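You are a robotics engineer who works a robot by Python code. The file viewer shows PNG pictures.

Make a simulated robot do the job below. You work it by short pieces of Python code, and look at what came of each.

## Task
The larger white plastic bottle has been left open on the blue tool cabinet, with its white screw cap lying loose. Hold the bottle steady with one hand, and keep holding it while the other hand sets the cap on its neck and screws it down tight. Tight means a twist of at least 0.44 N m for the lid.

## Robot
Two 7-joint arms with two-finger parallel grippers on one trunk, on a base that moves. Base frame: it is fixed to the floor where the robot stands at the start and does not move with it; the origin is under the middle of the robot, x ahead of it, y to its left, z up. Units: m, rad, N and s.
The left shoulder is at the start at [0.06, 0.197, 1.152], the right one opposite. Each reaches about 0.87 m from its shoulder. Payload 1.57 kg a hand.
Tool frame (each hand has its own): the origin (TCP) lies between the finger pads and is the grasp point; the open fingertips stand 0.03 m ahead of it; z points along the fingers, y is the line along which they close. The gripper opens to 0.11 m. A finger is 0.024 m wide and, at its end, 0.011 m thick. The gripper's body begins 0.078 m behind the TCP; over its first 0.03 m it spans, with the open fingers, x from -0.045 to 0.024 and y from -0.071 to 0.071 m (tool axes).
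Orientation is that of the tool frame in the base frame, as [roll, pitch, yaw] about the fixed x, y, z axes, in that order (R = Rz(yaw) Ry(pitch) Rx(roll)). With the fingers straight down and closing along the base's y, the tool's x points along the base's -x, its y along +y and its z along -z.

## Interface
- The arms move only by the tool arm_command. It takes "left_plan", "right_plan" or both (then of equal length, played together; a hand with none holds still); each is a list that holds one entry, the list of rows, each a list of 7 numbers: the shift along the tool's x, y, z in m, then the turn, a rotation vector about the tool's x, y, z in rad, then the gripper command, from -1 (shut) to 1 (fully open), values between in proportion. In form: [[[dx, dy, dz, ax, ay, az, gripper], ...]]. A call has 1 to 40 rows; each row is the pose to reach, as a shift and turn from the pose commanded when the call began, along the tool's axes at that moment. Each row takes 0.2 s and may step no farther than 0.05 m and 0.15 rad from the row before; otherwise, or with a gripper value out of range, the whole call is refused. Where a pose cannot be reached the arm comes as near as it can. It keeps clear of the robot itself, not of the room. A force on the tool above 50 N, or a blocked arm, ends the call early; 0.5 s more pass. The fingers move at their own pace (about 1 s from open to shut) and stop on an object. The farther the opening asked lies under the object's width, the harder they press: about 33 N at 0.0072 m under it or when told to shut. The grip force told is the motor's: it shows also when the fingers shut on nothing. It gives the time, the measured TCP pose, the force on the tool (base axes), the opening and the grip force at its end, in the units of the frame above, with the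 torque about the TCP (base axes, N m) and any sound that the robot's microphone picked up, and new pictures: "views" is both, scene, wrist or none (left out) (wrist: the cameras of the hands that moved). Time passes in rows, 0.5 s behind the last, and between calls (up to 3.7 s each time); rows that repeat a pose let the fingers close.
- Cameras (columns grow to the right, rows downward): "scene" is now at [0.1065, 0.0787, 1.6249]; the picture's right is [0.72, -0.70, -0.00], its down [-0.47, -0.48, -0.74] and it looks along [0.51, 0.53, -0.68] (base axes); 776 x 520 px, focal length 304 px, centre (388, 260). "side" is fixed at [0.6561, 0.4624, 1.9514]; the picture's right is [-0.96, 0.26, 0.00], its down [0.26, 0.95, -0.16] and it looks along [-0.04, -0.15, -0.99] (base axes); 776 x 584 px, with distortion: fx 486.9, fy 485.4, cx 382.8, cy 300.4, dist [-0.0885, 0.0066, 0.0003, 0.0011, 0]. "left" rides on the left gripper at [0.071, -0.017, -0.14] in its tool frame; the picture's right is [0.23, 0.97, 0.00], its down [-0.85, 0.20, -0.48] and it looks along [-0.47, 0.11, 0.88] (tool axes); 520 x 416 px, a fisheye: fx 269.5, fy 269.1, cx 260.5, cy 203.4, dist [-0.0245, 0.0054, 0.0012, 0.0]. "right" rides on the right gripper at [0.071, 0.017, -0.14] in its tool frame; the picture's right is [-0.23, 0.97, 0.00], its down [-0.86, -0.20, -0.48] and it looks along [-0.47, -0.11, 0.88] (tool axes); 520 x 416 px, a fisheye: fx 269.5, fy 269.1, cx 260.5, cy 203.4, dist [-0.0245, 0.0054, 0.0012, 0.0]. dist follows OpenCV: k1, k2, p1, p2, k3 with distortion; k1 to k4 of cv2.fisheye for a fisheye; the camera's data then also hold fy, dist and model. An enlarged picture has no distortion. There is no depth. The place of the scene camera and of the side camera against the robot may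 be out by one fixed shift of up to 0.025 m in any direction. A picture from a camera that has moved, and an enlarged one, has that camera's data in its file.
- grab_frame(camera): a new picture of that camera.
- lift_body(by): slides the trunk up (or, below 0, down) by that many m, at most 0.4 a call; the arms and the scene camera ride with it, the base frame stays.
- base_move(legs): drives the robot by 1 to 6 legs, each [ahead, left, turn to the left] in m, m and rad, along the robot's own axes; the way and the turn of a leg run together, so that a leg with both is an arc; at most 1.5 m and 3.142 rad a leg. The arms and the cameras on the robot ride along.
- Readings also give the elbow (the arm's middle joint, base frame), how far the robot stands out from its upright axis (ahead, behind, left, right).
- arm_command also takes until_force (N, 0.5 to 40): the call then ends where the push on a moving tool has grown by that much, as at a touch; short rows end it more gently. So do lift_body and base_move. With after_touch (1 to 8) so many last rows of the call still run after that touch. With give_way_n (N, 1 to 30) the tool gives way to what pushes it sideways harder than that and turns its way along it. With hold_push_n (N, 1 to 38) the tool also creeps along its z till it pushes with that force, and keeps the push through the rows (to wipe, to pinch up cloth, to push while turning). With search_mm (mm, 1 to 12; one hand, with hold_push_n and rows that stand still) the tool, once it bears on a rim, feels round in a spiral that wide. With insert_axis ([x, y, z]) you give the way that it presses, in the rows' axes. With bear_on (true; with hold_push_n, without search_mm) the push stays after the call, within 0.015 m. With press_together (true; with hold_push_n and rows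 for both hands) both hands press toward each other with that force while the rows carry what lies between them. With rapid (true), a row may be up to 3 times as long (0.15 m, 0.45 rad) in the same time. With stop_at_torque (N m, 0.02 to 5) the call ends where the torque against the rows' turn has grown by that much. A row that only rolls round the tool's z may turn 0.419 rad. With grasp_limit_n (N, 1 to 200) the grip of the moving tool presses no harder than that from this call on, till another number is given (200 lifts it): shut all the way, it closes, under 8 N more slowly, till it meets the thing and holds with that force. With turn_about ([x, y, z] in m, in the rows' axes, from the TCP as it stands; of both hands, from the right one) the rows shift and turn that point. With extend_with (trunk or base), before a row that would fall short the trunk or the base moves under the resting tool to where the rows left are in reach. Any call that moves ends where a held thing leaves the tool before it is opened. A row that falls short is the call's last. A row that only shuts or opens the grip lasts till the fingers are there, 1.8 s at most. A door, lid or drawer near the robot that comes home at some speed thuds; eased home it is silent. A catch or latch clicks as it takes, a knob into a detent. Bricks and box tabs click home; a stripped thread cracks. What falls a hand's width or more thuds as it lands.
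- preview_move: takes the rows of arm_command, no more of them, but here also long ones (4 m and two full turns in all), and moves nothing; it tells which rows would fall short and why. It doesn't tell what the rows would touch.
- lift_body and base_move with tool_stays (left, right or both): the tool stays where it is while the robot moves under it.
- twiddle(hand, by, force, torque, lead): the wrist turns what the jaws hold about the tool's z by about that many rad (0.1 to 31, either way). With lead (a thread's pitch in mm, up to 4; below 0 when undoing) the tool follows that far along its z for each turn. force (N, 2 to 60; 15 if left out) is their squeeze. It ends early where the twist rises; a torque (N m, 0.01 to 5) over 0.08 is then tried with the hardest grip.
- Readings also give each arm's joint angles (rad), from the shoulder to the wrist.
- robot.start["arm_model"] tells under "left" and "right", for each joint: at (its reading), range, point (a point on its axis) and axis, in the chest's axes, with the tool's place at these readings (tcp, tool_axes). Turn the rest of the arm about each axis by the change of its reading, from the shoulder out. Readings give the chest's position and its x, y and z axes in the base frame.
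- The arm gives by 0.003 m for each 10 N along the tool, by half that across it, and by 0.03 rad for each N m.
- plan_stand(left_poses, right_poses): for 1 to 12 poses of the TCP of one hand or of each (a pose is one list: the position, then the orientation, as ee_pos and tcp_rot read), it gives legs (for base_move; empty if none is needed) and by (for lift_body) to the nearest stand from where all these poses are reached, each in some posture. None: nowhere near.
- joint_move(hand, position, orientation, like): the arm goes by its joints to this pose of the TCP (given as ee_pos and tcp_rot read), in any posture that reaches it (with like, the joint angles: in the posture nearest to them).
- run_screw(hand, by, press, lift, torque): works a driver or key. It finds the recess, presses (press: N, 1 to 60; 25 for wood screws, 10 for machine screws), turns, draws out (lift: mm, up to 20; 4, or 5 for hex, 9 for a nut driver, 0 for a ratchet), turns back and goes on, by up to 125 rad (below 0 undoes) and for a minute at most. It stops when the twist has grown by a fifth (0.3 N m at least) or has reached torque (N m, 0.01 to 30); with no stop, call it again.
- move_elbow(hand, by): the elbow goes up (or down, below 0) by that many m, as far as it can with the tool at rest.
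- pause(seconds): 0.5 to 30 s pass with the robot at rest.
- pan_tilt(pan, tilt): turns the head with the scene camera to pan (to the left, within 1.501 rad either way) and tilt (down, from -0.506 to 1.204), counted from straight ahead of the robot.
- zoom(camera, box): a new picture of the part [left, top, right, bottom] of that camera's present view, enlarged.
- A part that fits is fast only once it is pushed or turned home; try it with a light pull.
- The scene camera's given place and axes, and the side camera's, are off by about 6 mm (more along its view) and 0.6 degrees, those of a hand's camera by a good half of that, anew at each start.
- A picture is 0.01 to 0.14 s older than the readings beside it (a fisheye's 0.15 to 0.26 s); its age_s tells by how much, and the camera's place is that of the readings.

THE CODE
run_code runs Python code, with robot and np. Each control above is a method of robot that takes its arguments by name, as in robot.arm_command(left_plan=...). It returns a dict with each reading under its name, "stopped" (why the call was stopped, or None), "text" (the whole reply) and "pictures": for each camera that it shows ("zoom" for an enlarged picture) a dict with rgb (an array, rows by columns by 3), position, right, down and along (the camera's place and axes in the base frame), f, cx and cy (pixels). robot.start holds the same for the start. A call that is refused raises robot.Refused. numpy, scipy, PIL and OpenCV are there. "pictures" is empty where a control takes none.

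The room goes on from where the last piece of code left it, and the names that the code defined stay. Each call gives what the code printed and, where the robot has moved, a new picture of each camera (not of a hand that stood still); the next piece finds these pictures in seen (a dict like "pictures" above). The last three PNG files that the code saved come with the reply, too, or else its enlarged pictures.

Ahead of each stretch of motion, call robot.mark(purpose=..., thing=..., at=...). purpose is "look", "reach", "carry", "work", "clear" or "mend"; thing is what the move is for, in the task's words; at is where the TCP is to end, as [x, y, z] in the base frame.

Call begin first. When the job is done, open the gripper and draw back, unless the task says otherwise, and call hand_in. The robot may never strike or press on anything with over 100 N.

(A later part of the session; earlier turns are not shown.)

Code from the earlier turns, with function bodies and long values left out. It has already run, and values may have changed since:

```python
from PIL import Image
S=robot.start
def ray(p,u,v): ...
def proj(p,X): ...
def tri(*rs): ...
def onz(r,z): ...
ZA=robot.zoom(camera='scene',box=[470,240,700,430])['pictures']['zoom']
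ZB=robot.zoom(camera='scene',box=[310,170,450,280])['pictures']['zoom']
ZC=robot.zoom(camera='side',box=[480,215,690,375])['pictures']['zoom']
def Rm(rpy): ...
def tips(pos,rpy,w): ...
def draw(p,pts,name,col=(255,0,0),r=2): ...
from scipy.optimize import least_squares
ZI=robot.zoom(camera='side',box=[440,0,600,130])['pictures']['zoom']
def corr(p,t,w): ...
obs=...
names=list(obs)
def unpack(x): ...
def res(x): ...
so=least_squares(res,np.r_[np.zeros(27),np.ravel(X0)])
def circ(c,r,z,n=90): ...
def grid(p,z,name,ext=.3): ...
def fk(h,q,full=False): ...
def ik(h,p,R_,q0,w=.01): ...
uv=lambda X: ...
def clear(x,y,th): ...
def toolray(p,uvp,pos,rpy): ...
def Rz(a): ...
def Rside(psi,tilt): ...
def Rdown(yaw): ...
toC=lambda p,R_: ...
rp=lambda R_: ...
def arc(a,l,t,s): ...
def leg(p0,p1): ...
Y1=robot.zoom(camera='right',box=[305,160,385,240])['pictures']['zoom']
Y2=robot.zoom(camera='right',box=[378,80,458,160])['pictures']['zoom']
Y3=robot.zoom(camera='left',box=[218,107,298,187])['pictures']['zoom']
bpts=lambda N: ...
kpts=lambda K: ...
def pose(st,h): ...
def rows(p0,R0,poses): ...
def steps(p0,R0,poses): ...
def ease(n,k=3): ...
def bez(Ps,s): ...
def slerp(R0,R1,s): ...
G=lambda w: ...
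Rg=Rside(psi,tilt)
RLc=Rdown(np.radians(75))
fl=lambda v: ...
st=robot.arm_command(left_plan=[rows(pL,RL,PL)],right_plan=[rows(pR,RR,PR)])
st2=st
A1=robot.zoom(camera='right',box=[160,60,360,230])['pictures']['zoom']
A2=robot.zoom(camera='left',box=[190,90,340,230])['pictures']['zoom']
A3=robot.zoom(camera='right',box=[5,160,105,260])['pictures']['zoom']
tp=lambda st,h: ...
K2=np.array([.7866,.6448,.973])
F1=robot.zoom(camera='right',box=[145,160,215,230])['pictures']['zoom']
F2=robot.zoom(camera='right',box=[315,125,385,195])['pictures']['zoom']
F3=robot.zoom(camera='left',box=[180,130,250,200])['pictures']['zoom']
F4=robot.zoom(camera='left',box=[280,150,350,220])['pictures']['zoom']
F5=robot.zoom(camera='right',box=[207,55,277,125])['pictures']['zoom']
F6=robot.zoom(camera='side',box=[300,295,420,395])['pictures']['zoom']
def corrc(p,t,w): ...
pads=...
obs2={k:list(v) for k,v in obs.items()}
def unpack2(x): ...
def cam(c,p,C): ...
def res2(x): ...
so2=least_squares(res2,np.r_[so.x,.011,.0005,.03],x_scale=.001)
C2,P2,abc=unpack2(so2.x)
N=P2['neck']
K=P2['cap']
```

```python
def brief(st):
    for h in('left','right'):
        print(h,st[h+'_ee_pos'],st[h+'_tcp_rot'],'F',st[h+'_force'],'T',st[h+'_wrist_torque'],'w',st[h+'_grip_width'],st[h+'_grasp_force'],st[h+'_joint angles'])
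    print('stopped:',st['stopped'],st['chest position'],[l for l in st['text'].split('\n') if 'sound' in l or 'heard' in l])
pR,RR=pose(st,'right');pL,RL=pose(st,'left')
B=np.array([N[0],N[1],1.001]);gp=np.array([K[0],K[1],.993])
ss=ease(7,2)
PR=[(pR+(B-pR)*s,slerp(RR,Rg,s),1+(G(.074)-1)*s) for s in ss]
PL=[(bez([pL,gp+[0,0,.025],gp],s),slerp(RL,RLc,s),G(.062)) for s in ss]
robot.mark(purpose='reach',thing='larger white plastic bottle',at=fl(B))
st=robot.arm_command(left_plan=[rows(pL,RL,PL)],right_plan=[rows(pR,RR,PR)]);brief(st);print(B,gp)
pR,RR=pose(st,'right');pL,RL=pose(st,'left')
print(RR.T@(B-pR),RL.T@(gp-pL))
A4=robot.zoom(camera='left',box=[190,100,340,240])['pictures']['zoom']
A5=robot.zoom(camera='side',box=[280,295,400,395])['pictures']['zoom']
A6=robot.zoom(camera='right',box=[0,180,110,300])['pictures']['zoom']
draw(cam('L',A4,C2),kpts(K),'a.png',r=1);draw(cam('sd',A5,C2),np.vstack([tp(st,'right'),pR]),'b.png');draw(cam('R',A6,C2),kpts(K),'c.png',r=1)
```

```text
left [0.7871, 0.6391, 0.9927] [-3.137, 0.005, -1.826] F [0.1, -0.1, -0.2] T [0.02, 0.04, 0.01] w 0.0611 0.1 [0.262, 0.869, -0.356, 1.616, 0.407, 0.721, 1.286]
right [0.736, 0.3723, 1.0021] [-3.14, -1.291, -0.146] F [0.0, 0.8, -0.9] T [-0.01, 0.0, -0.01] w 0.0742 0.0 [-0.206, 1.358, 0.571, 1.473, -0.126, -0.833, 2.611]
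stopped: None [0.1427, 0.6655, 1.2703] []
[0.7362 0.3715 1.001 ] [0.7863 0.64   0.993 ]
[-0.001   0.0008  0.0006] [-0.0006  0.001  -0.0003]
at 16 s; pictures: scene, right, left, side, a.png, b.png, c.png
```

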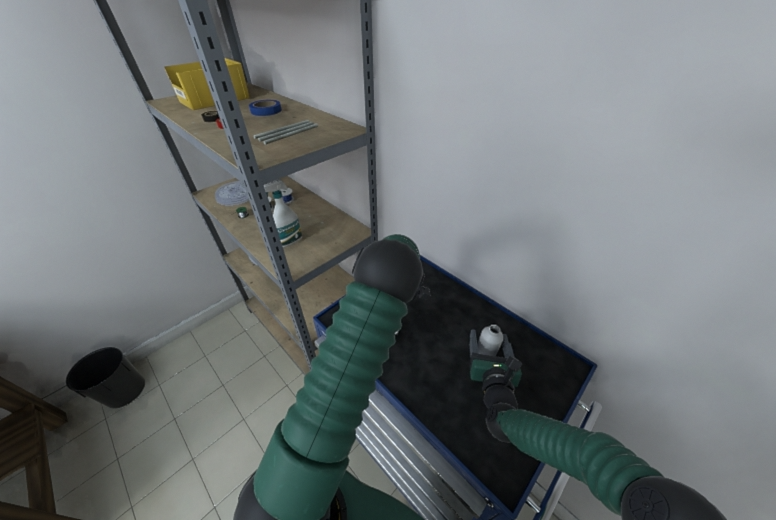

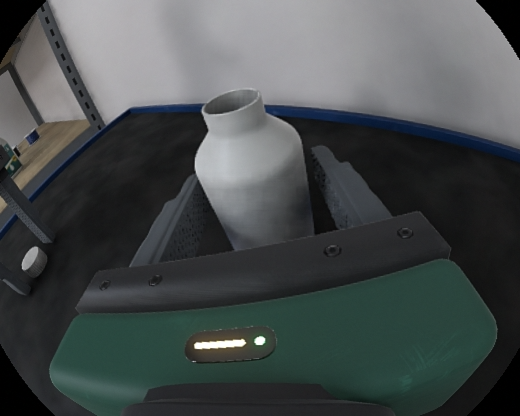

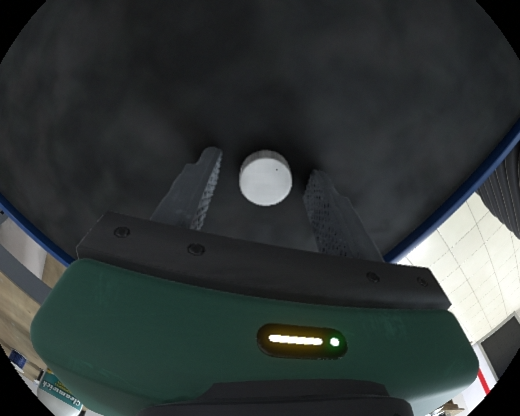

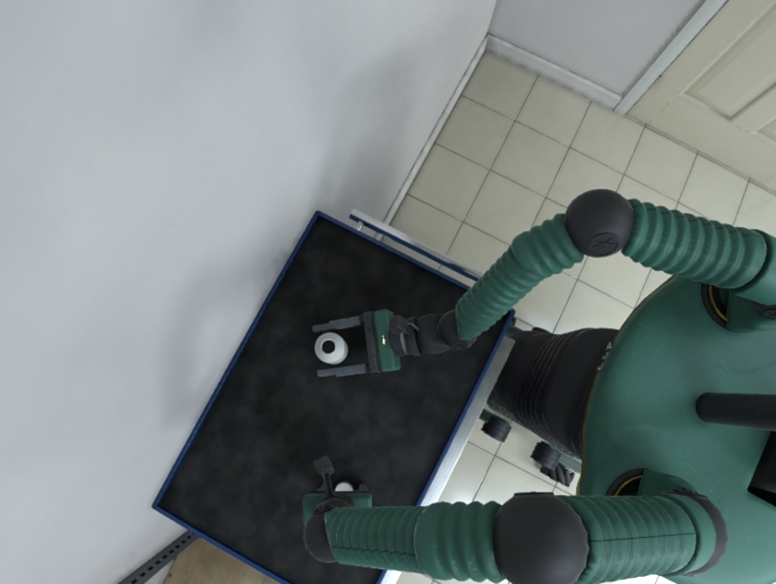

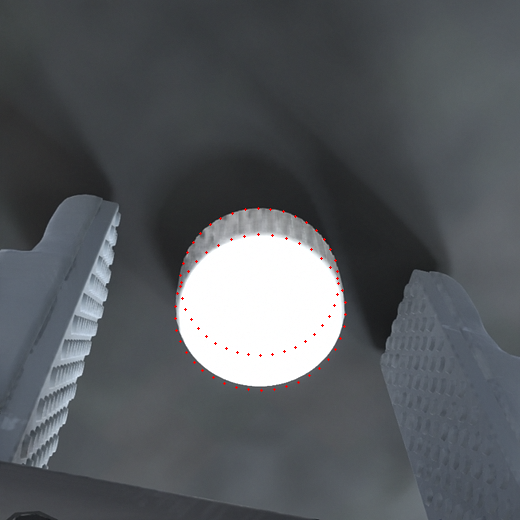

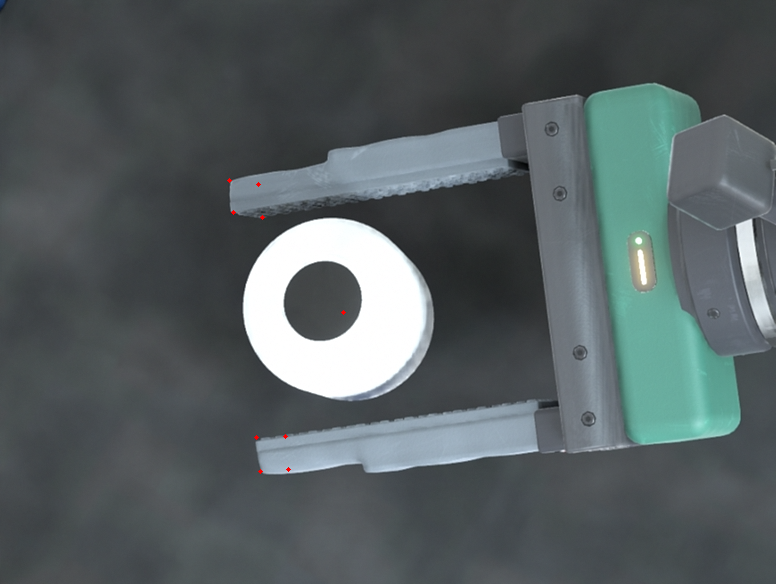

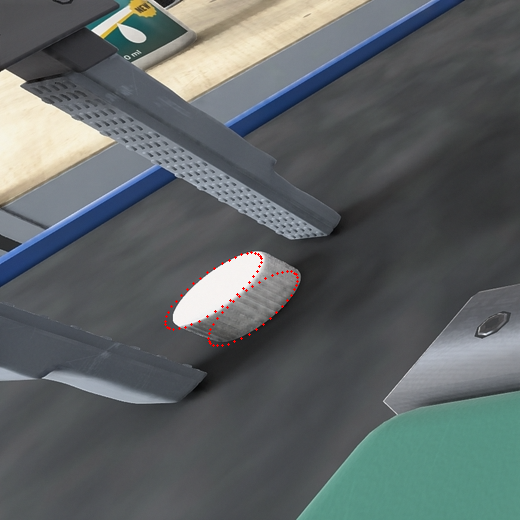

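```python
robot.mark(purpose='reach',thing='white screw cap',at=fl(gp))
st=robot.arm_command(left_plan=[[[0,0,0,0,0,0,-1]]],right_plan=[[[0,0,0,0,0,0,-1]]]);print(st['text'])
st3=st
A7=robot.zoom(camera='left',box=[205,120,325,240])['pictures']['zoom']
A8=robot.zoom(camera='right',box=[170,60,320,210])['pictures']['zoom']
A9=robot.zoom(camera='side',box=[280,295,400,395])['pictures']['zoom']
draw(cam('L',A7,C2),kpts(K),'a.png',r=1);draw(cam('R',A8,C2),bpts(N),'b.png',r=1);draw(cam('sd',A9,C2),bpts(N),'c.png',r=1)
```

```text
time_s: 17.8
left_ee_pos: [0.7871, 0.6389, 0.993]
left_tcp_rot: [-3.139, 0.004, -1.828]
left_force: [-0.1, 0.6, 2.5]
left_mean force: [0.02, 0.25, 1.54]
left_wrist_torque: [-0.01, -0.03, -0.01]
left_grip_width: 0.0323
left_grasp_force: 33.1
left_joint angles: [0.264, 0.871, -0.356, 1.613, 0.407, 0.724, 1.286]
left_elbow: [0.5541, 0.6495, 1.4474]
right_ee_pos: [0.7373, 0.3717, 1.0027]
right_tcp_rot: [-3.14, -1.291, -0.146]
right_force: [-0.9, -0.2, 0.5]
right_mean force: [0.03, -0.04, -0.05]
right_wrist_torque: [-0.01, -0.01, 0.02]
right_grip_width: 0.0534
right_grasp_force: 33.1
right_joint angles: [-0.204, 1.36, 0.572, 1.471, -0.129, -0.831, 2.611]
right_elbow: [0.315, 0.3328, 1.3069]
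left joints allow a turn about the tool's z of: [5.236, -2.094]
right joints allow a turn about the tool's z of: [1.396, -0.873]
trunk travel left (down, up): [-0.768, 0.222]
robot x, y, heading: [0.1369, 0.6665, -0.777]
stands out: [0.681, 0.318, 0.492, 0.301]
chest position: [0.1423, 0.6654, 1.2704]
chest axes: [[0.7119, -0.7023, -0.0027], [0.7023, 0.7119, -0.0016], [0.003, -0.0007, 1.0]]
head pan, tilt: [0.801, 0.74]
at 18 s; pictures: scene, right, left, side, a.png, b.png, c.png
```

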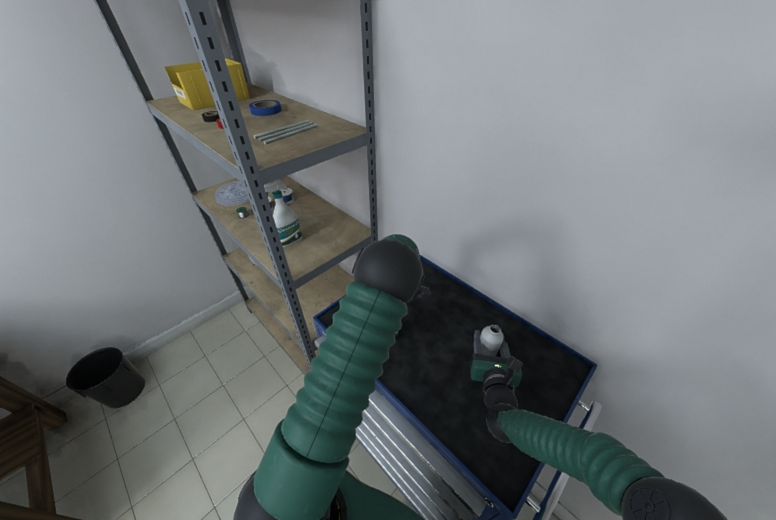

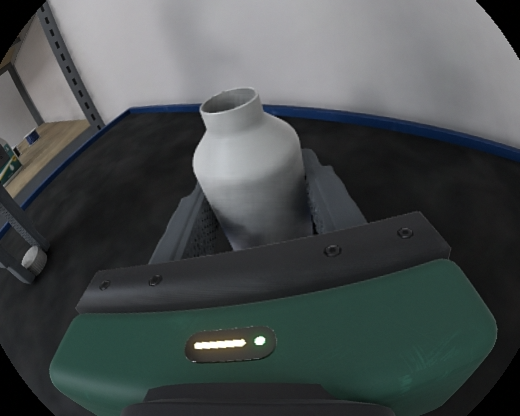

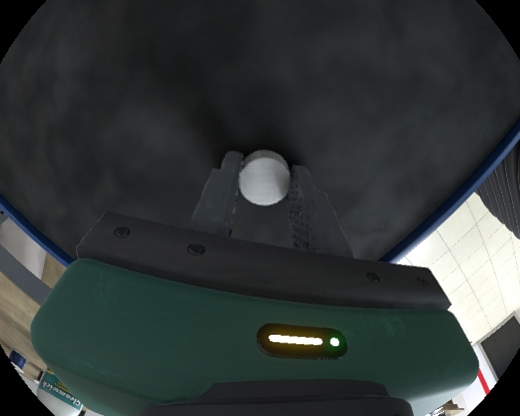

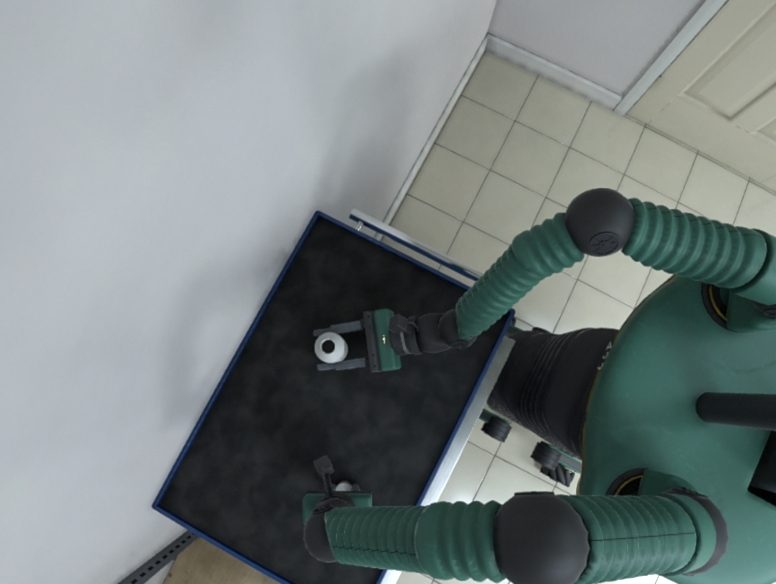

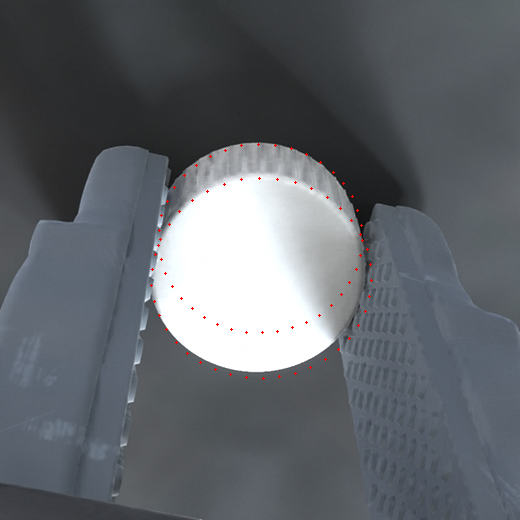

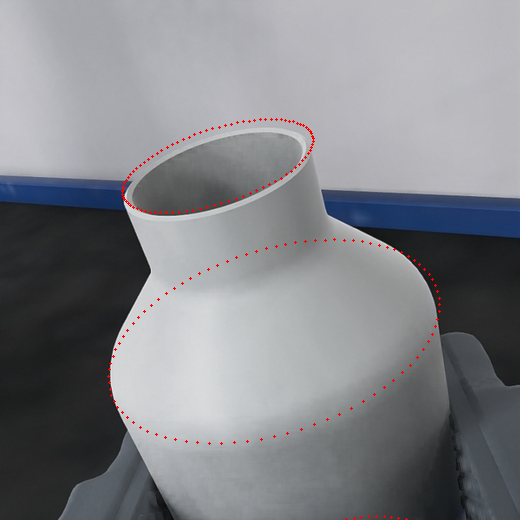

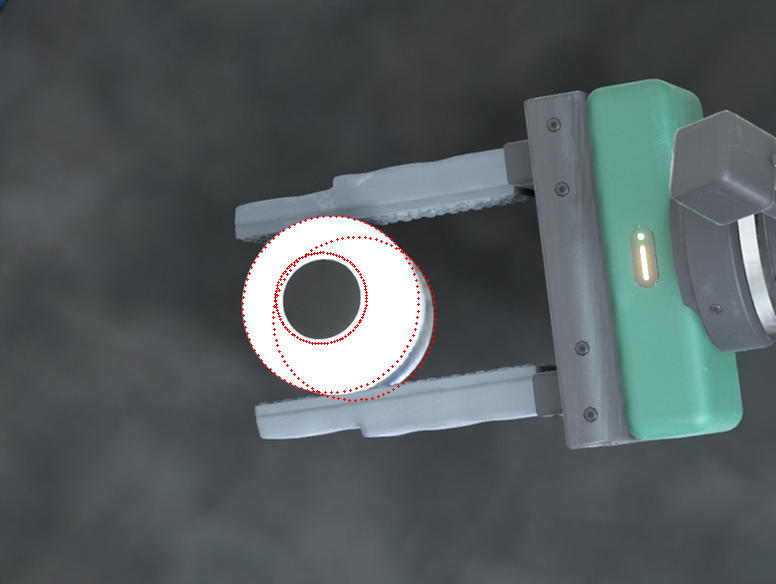

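```python
pL,RL=pose(st,'left')
RLn=Rz(np.radians(40))@RL   # keeps the cap as level as it lay on the mat
hov2=np.array([N[0],N[1],1.119])
ss=ease(15)
PL=[(bez([pL,pL+[0,0,.15],hov2+[.01,.06,.04],hov2],s),slerp(RL,RLn,s**1.5),-1) for s in ss]
print(steps(pL,RL,PL));pv=robot.preview_move(left_plan=[rows(pL,RL,PL)])['text'];print(pv)
if 'every row' in pv:
    robot.mark(purpose='carry',thing='white screw cap',at=fl(hov2))
    st=robot.arm_command(left_plan=[rows(pL,RL,PL)]);print(st['text'])
    st4=st
    B1=robot.zoom(camera='left',box=[195,100,335,240])['pictures']['zoom']
    B2=robot.zoom(camera='right',box=[155,0,305,150])['pictures']['zoom']
    B3=robot.zoom(camera='scene',box=[450,295,530,365])['pictures']['zoom']
```

```text
(np.float64(0.029511579613968057), 0.07575796305089895)
every row is in reach
time_s: 21.3
left_ee_pos: [0.737, 0.3724, 1.1206]
left_tcp_rot: [3.141, 0.002, -1.134]
left_force: [-0.1, 0.4, -0.1]
left_wrist_torque: [-0.02, -0.01, 0.02]
left_grip_width: 0.0323
left_grasp_force: 32.9
left_joint angles: [-0.232, 0.953, -0.536, 1.021, 0.452, 1.271, 2.545]
left_elbow: [0.477, 0.5458, 1.4271]
right_ee_pos: [0.7373, 0.3716, 1.0025]
right_tcp_rot: [-3.138, -1.291, -0.148]
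right_force: [-0.8, -0.2, 0.3]
right_wrist_torque: [0.01, 0.0, -0.04]
right_grip_width: 0.0534
right_grasp_force: 32.4
right_joint angles: [-0.206, 1.36, 0.572, 1.471, -0.126, -0.833, 2.609]
right_elbow: [0.3134, 0.332, 1.3066]
left joints allow a turn about the tool's z of: [6.109, -0.524]
trunk travel left (down, up): [-0.768, 0.222]
robot x, y, heading: [0.1369, 0.6665, -0.777]
stands out: [0.726, 0.318, 0.298, 0.301]
chest position: [0.1421, 0.6643, 1.271]
chest axes: [[0.7119, -0.7023, -0.0032], [0.7023, 0.7119, -0.0008], [0.0029, -0.0017, 1.0]]
head pan, tilt: [0.801, 0.74]
at 21 s; pictures: scene, left, side, 056_zoom.png, 057_zoom.png, 058_zoom.png
```

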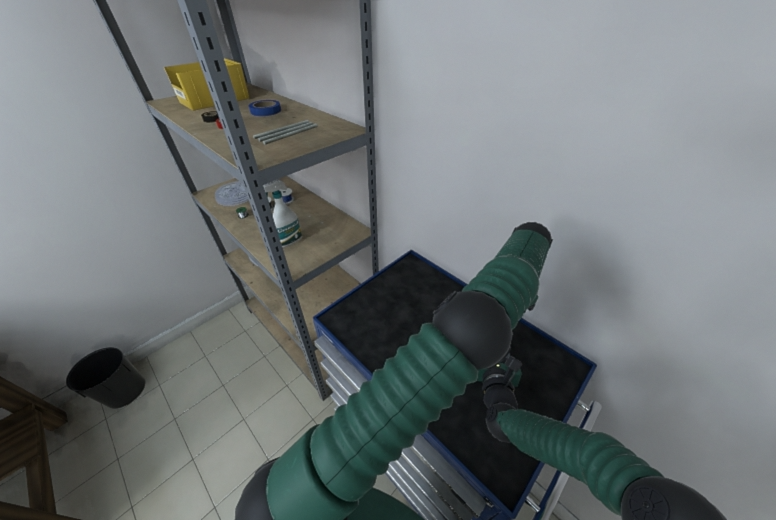

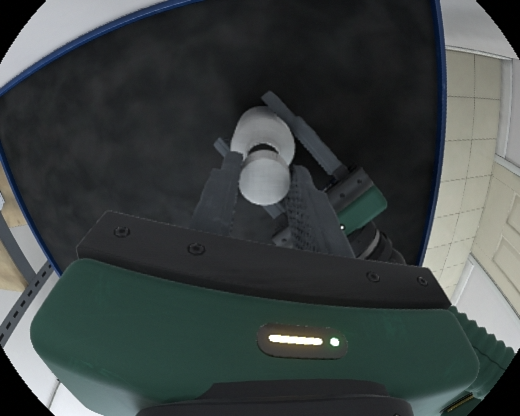

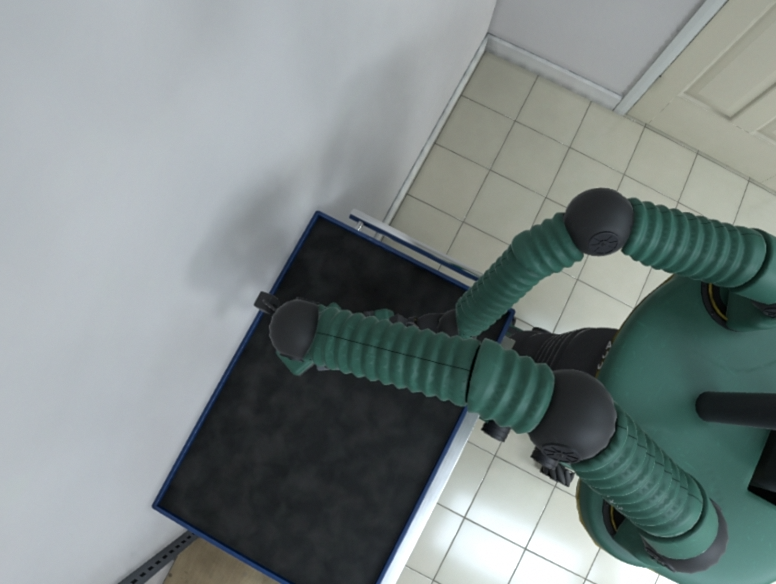

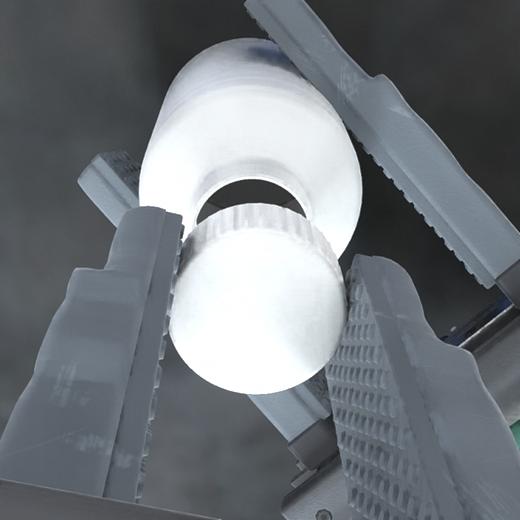

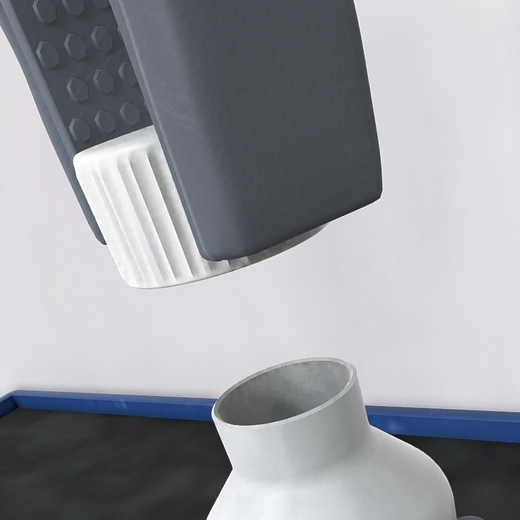

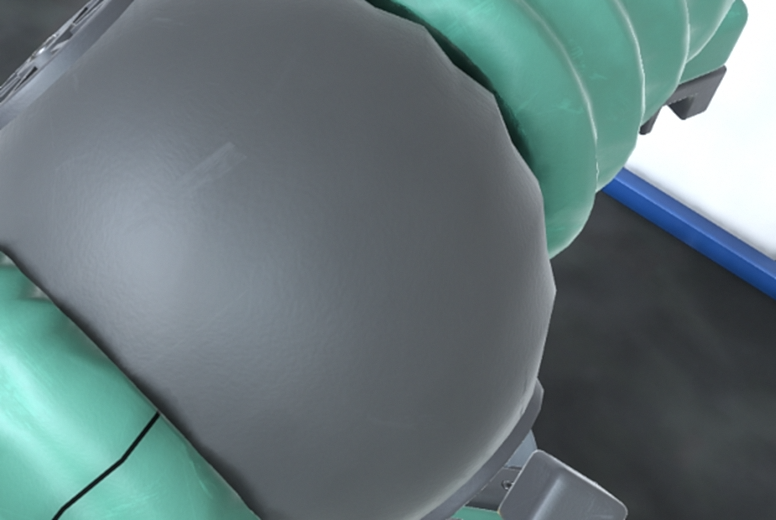

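```python
from scipy.ndimage import map_coordinates,gaussian_filter
cB1=cam('L',B1,C2);cB2=cam('R',B2,C2)
pL,RL=pose(st,'left')
def dist(p,c,r,z,pts):
    q=proj(p,circ(c,r,z,1500));pts=np.array(pts,float)
    d=np.linalg.norm(q[None]-pts[:,None],axis=2);i=d.argmin(1)
    t=q[(i+1)%1500]-q[i-1];t/=np.linalg.norm(t,axis=1)[:,None];e=pts-q[i]
    return t[:,0]*e[:,1]-t[:,1]*e[:,0]
nLi=[(196,220),(205,201),(225,184),(250,179),(275,184),(295,198),(307,217)]
cLt=[(169,322),(180,355),(210,383),(255,394),(300,383),(332,355),(347,312),(260,231),(210,244),(310,248)]
cLb=[(255,203),(220,210),(295,212),(322,234)]
nRo=[(211,412),(228,388),(270,367),(320,357),(348,362),(355,374),(335,397),(290,419),(240,427)]
cRb=[(124,283),(145,289),(190,282),(240,268),(290,247),(322,229)]
cRt=[(74,157),(100,143),(152,125)]
def f(x):
    n=x[:3];c=x[3:6];ri,ro,rc,hc=x[6:]
    return np.r_[dist(cB1,n,ri,n[2],nLi),dist(cB1,c,rc-.0003,c[2]+hc,cLt),dist(cB1,c,rc,c[2],cLb),dist(cB2,n,ro,n[2],nRo),dist(cB2,c,rc,c[2],cRb),dist(cB2,c,rc,c[2]+hc,cRt),(ri/ro-.915)/.01]
s_=least_squares(f,np.r_[N,pL+RL@[0,0,.0325],.0127,.014,.0168,.0155],x_scale=.001,diff_step=1e-5)
x=s_.x;print(x,s_.fun.round(1));nk=x[:3];cb=x[3:6]
print('neck-cap',nk-cb,'cap in tool',RL.T@(cb-pL),'neck-tcp',nk-pL)
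pts=np.vstack([circ(nk,x[6],nk[2]),circ(nk,x[7],nk[2]),circ(cb,x[8],cb[2]),circ(cb,x[8],cb[2]+x[9])])
draw(cB1,pts,'a.png',r=1);draw(cB2,np.vstack([pts,tp(st,'left')]),'b.png',r=1)
```

```text
[0.7385 0.3718 1.0619 0.7372 0.3727 1.0861 0.0128 0.0139 0.0169 0.0158] [-0.8  0.   1.   0.1 -0.1  0.1  0.9 -2.3 -1.6 -1.3 -1.8 -1.7 -1.   1.3
  1.3  0.2  0.2 -0.2  0.  -0.  -0.5  0.7  0.1 -0.6 -0.7 -0.6  0.1 -1.
 -0.5 -0.3  5.   1.7  0.3  0.2 -0.9 -0.7 -0.1  1.4  0.7  0.8]
neck-cap [ 0.0014 -0.0009 -0.0242] cap in tool [-0.0001 -0.0003  0.0345] neck-tcp [ 0.0015 -0.0006 -0.0587]
at 21 s; pictures: a.png, b.png
```

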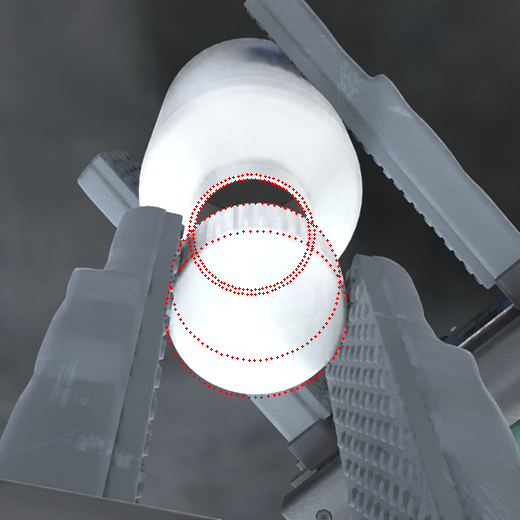

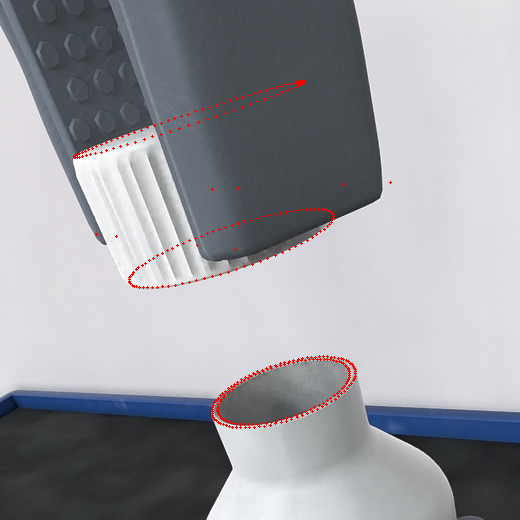

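```python
d=np.array([.0014,-.0008,0])
zs=[.005,.010,.015,.019,.022,.024,.026,.028,.030,.032,.034,.036,.038]
PL=[(pL+d*min(1,z/.015)-[0,0,z],RL,-1) for z in zs]
robot.mark(purpose='carry',thing='white screw cap',at=fl(pL+d-[0,0,.032]))
st=robot.arm_command(left_plan=[rows(pL,RL,PL)],until_force=3.5);print(st['text'])
st5=st
B4=robot.zoom(camera='right',box=[155,20,305,170])['pictures']['zoom']
B5=robot.zoom(camera='left',box=[195,100,335,240])['pictures']['zoom']
print(np.array(st['left_ee_pos'])-pL)
```

```text
time_s: 24.4
left_ee_pos: [0.7387, 0.3718, 1.0872]
left_tcp_rot: [3.139, 0.002, -1.134]
left_force: [0.1, -1.2, 0.7]
left_wrist_torque: [-0.04, -0.01, 0.0]
left_grip_width: 0.0323
left_grasp_force: 33.0
left_joint angles: [-0.225, 1.002, -0.52, 1.04, 0.466, 1.204, 2.532]
left_elbow: [0.4838, 0.5388, 1.4134]
right_ee_pos: [0.7381, 0.3726, 1.0023]
right_tcp_rot: [3.13, -1.287, -0.131]
right_force: [-0.6, 2.0, 0.5]
right_wrist_torque: [-0.06, 0.01, 0.0]
right_grip_width: 0.0534
right_grasp_force: 32.8
right_joint angles: [-0.209, 1.358, 0.571, 1.468, -0.12, -0.827, 2.604]
right_elbow: [0.3142, 0.331, 1.3069]
left joints allow a turn about the tool's z of: [6.109, -0.524]
trunk travel left (down, up): [-0.767, 0.223]
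robot x, y, heading: [0.1368, 0.6665, -0.777]
stands out: [0.728, 0.318, 0.298, 0.301]
chest position: [0.142, 0.6645, 1.271]
chest axes: [[0.7119, -0.7023, -0.0031], [0.7023, 0.7119, -0.0009], [0.0029, -0.0015, 1.0]]
head pan, tilt: [0.801, 0.74]
stopped in row 13 (left hand): the force on the tool changed by as much as was asked; the commanded pose now lies on the row's line, as far along as the tool got
[ 0.0017 -0.0006 -0.0334]
at 24 s; pictures: scene, left, side, 061_zoom.png, 062_zoom.png
```

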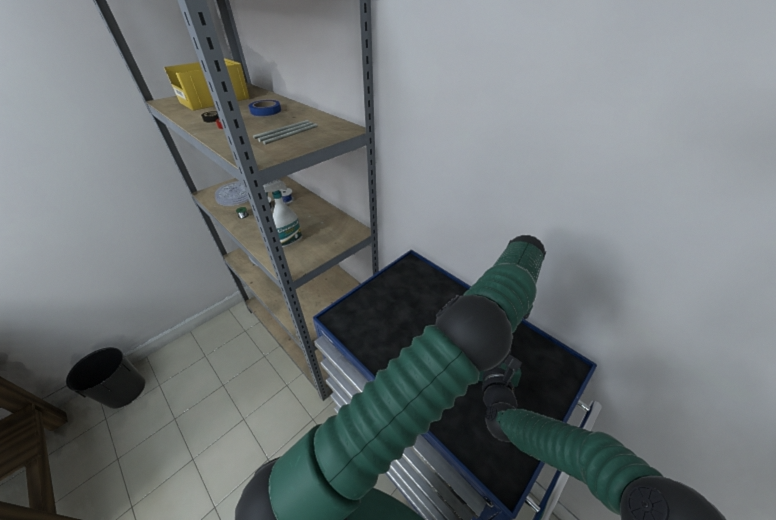

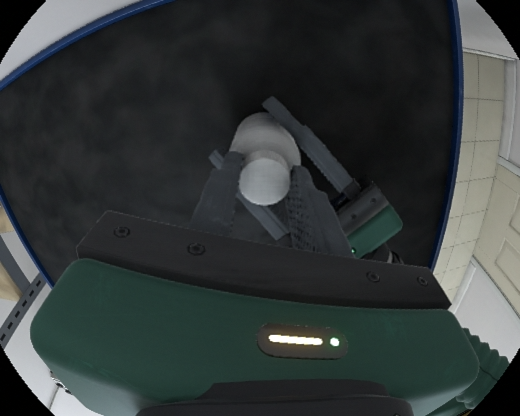

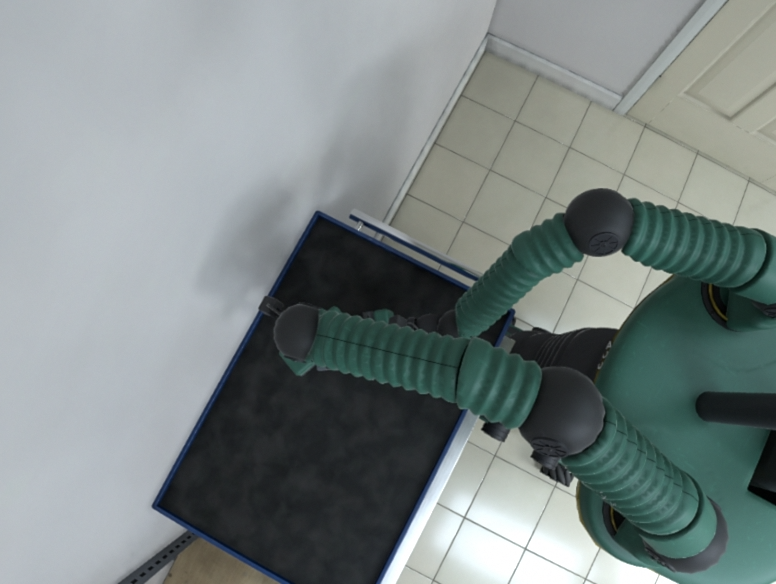

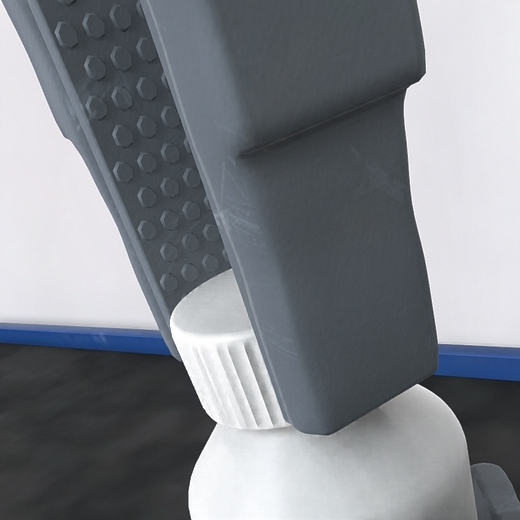

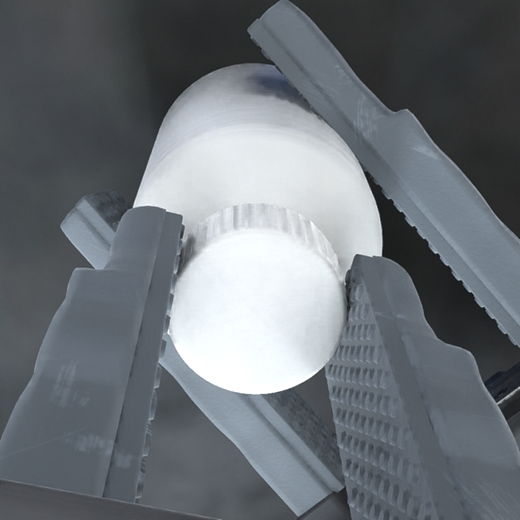

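```python
pL,RL=pose(st,'left')
angs=np.cumsum([.12]+[.25]*14+[.18]+[.13]*12);print(angs[-1])
plan=[[0,0,0,0,0,float(a),-1] for a in angs]
pv=robot.preview_move(left_plan=[plan])['text'];print(pv)
robot.mark(purpose='work',thing='white screw cap',at=fl(pL-[0,0,.003]))
st=robot.arm_command(left_plan=[plan],hold_push_n=5,stop_at_torque=.3);print(st['text'])
st6=st
B6=robot.zoom(camera='right',box=[155,20,305,170])['pictures']['zoom']
B7=robot.zoom(camera='left',box=[195,100,335,240])['pictures']['zoom']
print(np.array(st['left_ee_pos'])-pL,(st5['left_tcp_rot'][2]-st['left_tcp_rot'][2])%(2*np.pi))
```

```text
5.359999999999999
every row is in reach
time_s: 29.3
left_ee_pos: [0.7381, 0.3716, 1.0841]
left_tcp_rot: [-3.141, 0.005, 0.72]
left_force: [1.5, 0.4, -0.1]
left_wrist_torque: [0.03, -0.03, -0.4]
left_grip_width: 0.0323
left_grasp_force: 33.3
left_joint angles: [0.194, 0.972, 0.34, 1.045, -0.3, 1.168, -1.518]
left_elbow: [0.5425, 0.6009, 1.4182]
right_ee_pos: [0.7372, 0.3718, 1.003]
right_tcp_rot: [3.136, -1.291, -0.135]
right_force: [-1.3, 0.6, -0.7]
right_wrist_torque: [-0.01, -0.07, 0.42]
right_grip_width: 0.0534
right_grasp_force: 33.1
right_joint angles: [-0.208, 1.361, 0.572, 1.468, -0.127, -0.833, 2.608]
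right_elbow: [0.3118, 0.3347, 1.3056]
left joints allow a turn about the tool's z of: [1.745, -5.061]
trunk travel left (down, up): [-0.767, 0.223]
robot x, y, heading: [0.1368, 0.6665, -0.777]
stands out: [0.692, 0.318, 0.309, 0.301]
chest position: [0.1424, 0.6645, 1.2709]
chest axes: [[0.7119, -0.7023, -0.0034], [0.7023, 0.7119, -0.0011], [0.0032, -0.0016, 1.0]]
head pan, tilt: [0.801, 0.74]
stopped in row 23 (left hand): the torque grew by the amount asked; the commanded pose is now the measured one
[-0.0006 -0.0002 -0.0031] 4.429185307179586
at 29 s; pictures: scene, left, side, 066_zoom.png, 067_zoom.png
```

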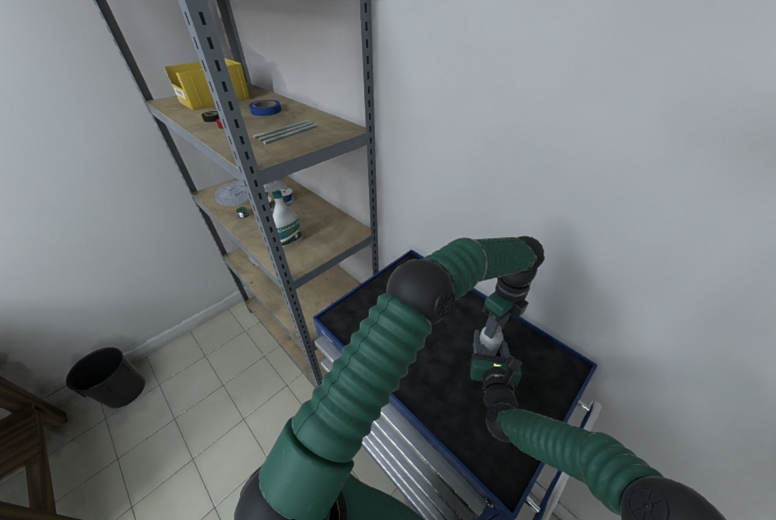

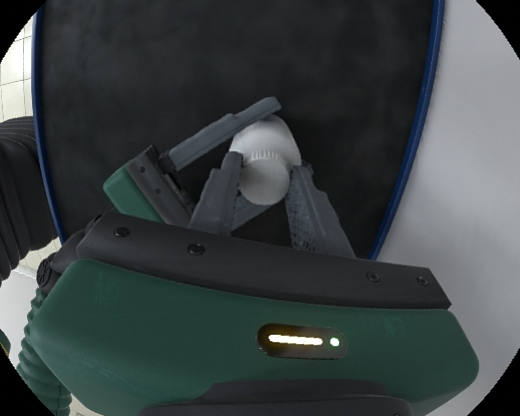

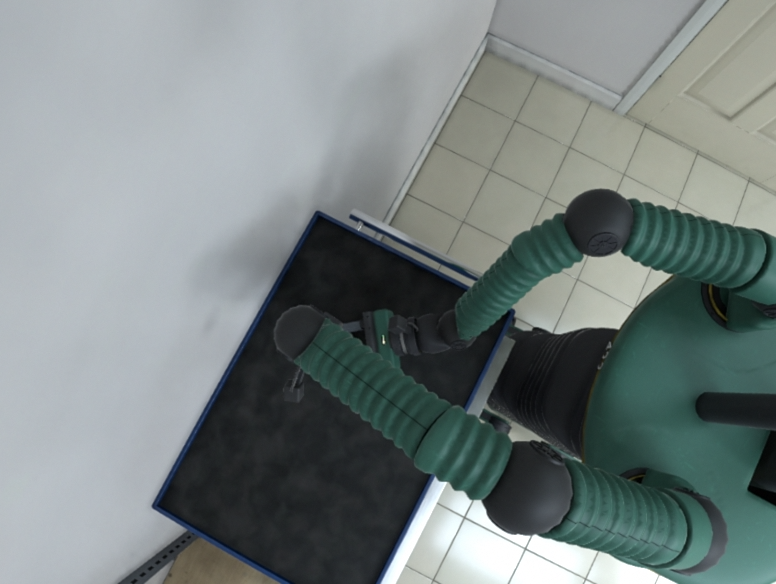

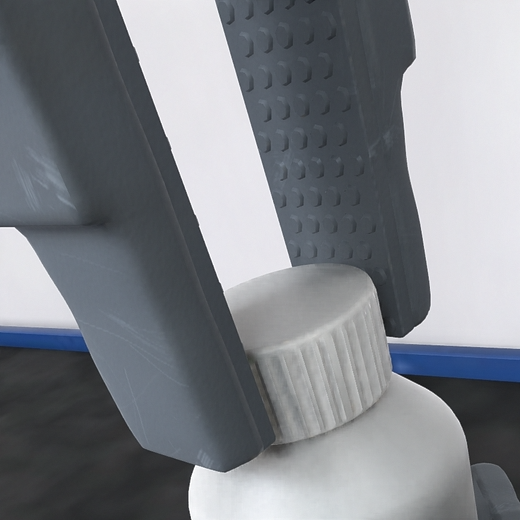

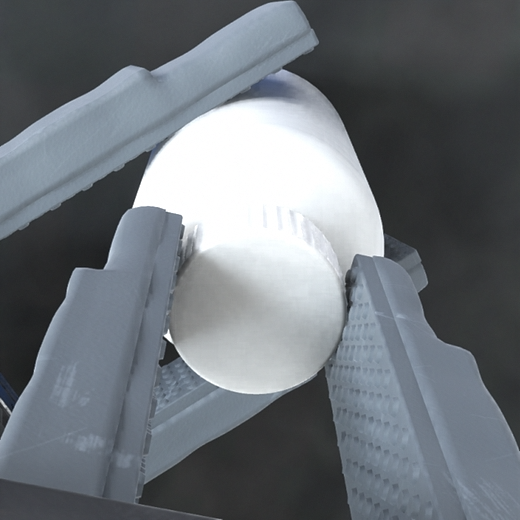

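```python
robot.mark(purpose='work',thing='white screw cap',at=fl(st['left_ee_pos']))
plan=[[0,0,0,0,0,float(a),-1] for a in np.arange(1,6)*.018]
st=robot.arm_command(left_plan=[plan],stop_at_torque=1.1);print(st['text'])
B8=robot.zoom(camera='right',box=[155,20,305,170])['pictures']['zoom']
```

```text
time_s: 30.9
left_ee_pos: [0.738, 0.3715, 1.0841]
left_tcp_rot: [-3.139, 0.006, 0.658]
left_force: [-0.3, -1.0, -0.5]
left_wrist_torque: [0.0, 0.06, 0.49]
left_grip_width: 0.0323
left_grasp_force: 33.2
left_joint angles: [0.197, 0.976, 0.353, 1.042, -0.311, 1.173, -1.574]
left_elbow: [0.5422, 0.6027, 1.4186]
right_ee_pos: [0.737, 0.3717, 1.0031]
right_tcp_rot: [3.132, -1.29, -0.16]
right_force: [0.8, 0.0, -0.1]
right_wrist_torque: [-0.05, 0.03, -0.52]
right_grip_width: 0.0534
right_grasp_force: 33.2
right_joint angles: [-0.222, 1.36, 0.571, 1.468, -0.077, -0.853, 2.587]
right_elbow: [0.3159, 0.3365, 1.3076]
left joints allow a turn about the tool's z of: [1.571, -5.061]
trunk travel left (down, up): [-0.767, 0.223]
robot x, y, heading: [0.1369, 0.6665, -0.777]
stands out: [0.693, 0.318, 0.309, 0.301]
chest position: [0.1424, 0.6647, 1.271]
chest axes: [[0.7119, -0.7023, -0.0033], [0.7023, 0.7119, -0.0013], [0.0032, -0.0014, 1.0]]
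head pan, tilt: [0.801, 0.74]
at 31 s; pictures: scene, left, side, 070_zoom.png
```

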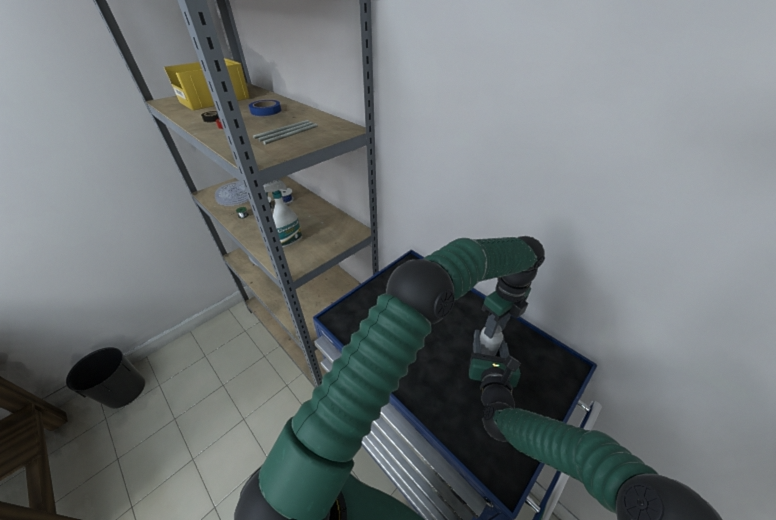

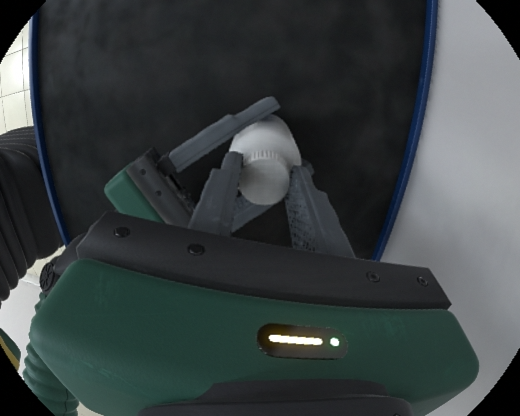

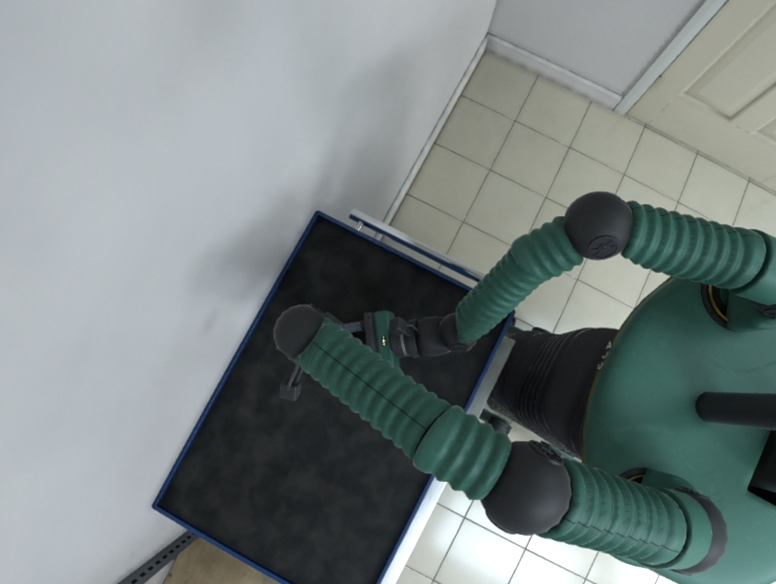

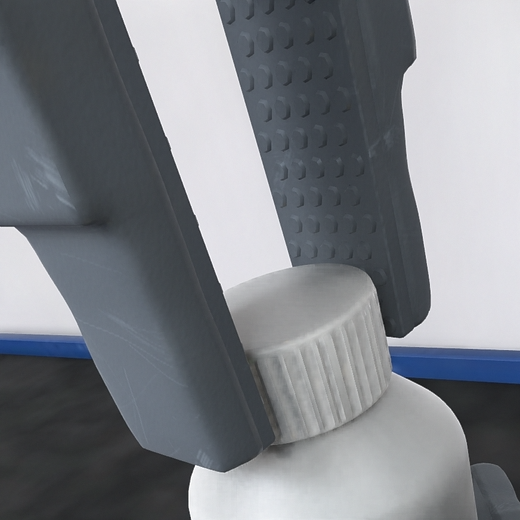

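```python
plan=[[0,0,0,0,0,float(a),-1] for a in np.arange(1,5)*.016]
st=robot.arm_command(left_plan=[plan],stop_at_torque=.25);print(st['text'])
B9=robot.zoom(camera='right',box=[155,20,305,170])['pictures']['zoom']
B10=robot.zoom(camera='left',box=[195,100,335,240])['pictures']['zoom']
```

```text
time_s: 32.1
left_ee_pos: [0.7384, 0.3725, 1.0836]
left_tcp_rot: [3.141, 0.007, 0.583]
left_force: [1.2, -0.3, 2.1]
left_wrist_torque: [-0.01, -0.03, 0.65]
left_grip_width: 0.0323
left_grasp_force: 33.4
left_joint angles: [0.206, 0.976, 0.367, 1.045, -0.323, 1.169, -1.646]
left_elbow: [0.5459, 0.6011, 1.4176]
right_ee_pos: [0.7365, 0.371, 1.0022]
right_tcp_rot: [3.128, -1.291, -0.161]
right_force: [0.1, 0.6, 0.5]
right_wrist_torque: [-0.04, -0.02, -0.67]
right_grip_width: 0.0534
right_grasp_force: 32.3
right_joint angles: [-0.225, 1.36, 0.571, 1.47, -0.072, -0.857, 2.583]
right_elbow: [0.3148, 0.3387, 1.3084]
left joints allow a turn about the tool's z of: [1.571, -5.061]
trunk travel left (down, up): [-0.767, 0.223]
robot x, y, heading: [0.1369, 0.6665, -0.777]
stands out: [0.693, 0.318, 0.309, 0.301]
chest position: [0.1421, 0.6648, 1.271]
chest axes: [[0.7119, -0.7023, -0.003], [0.7023, 0.7119, -0.0011], [0.0029, -0.0013, 1.0]]
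head pan, tilt: [0.801, 0.74]
at 32 s; pictures: scene, left, side, 073_zoom.png, 074_zoom.png
```

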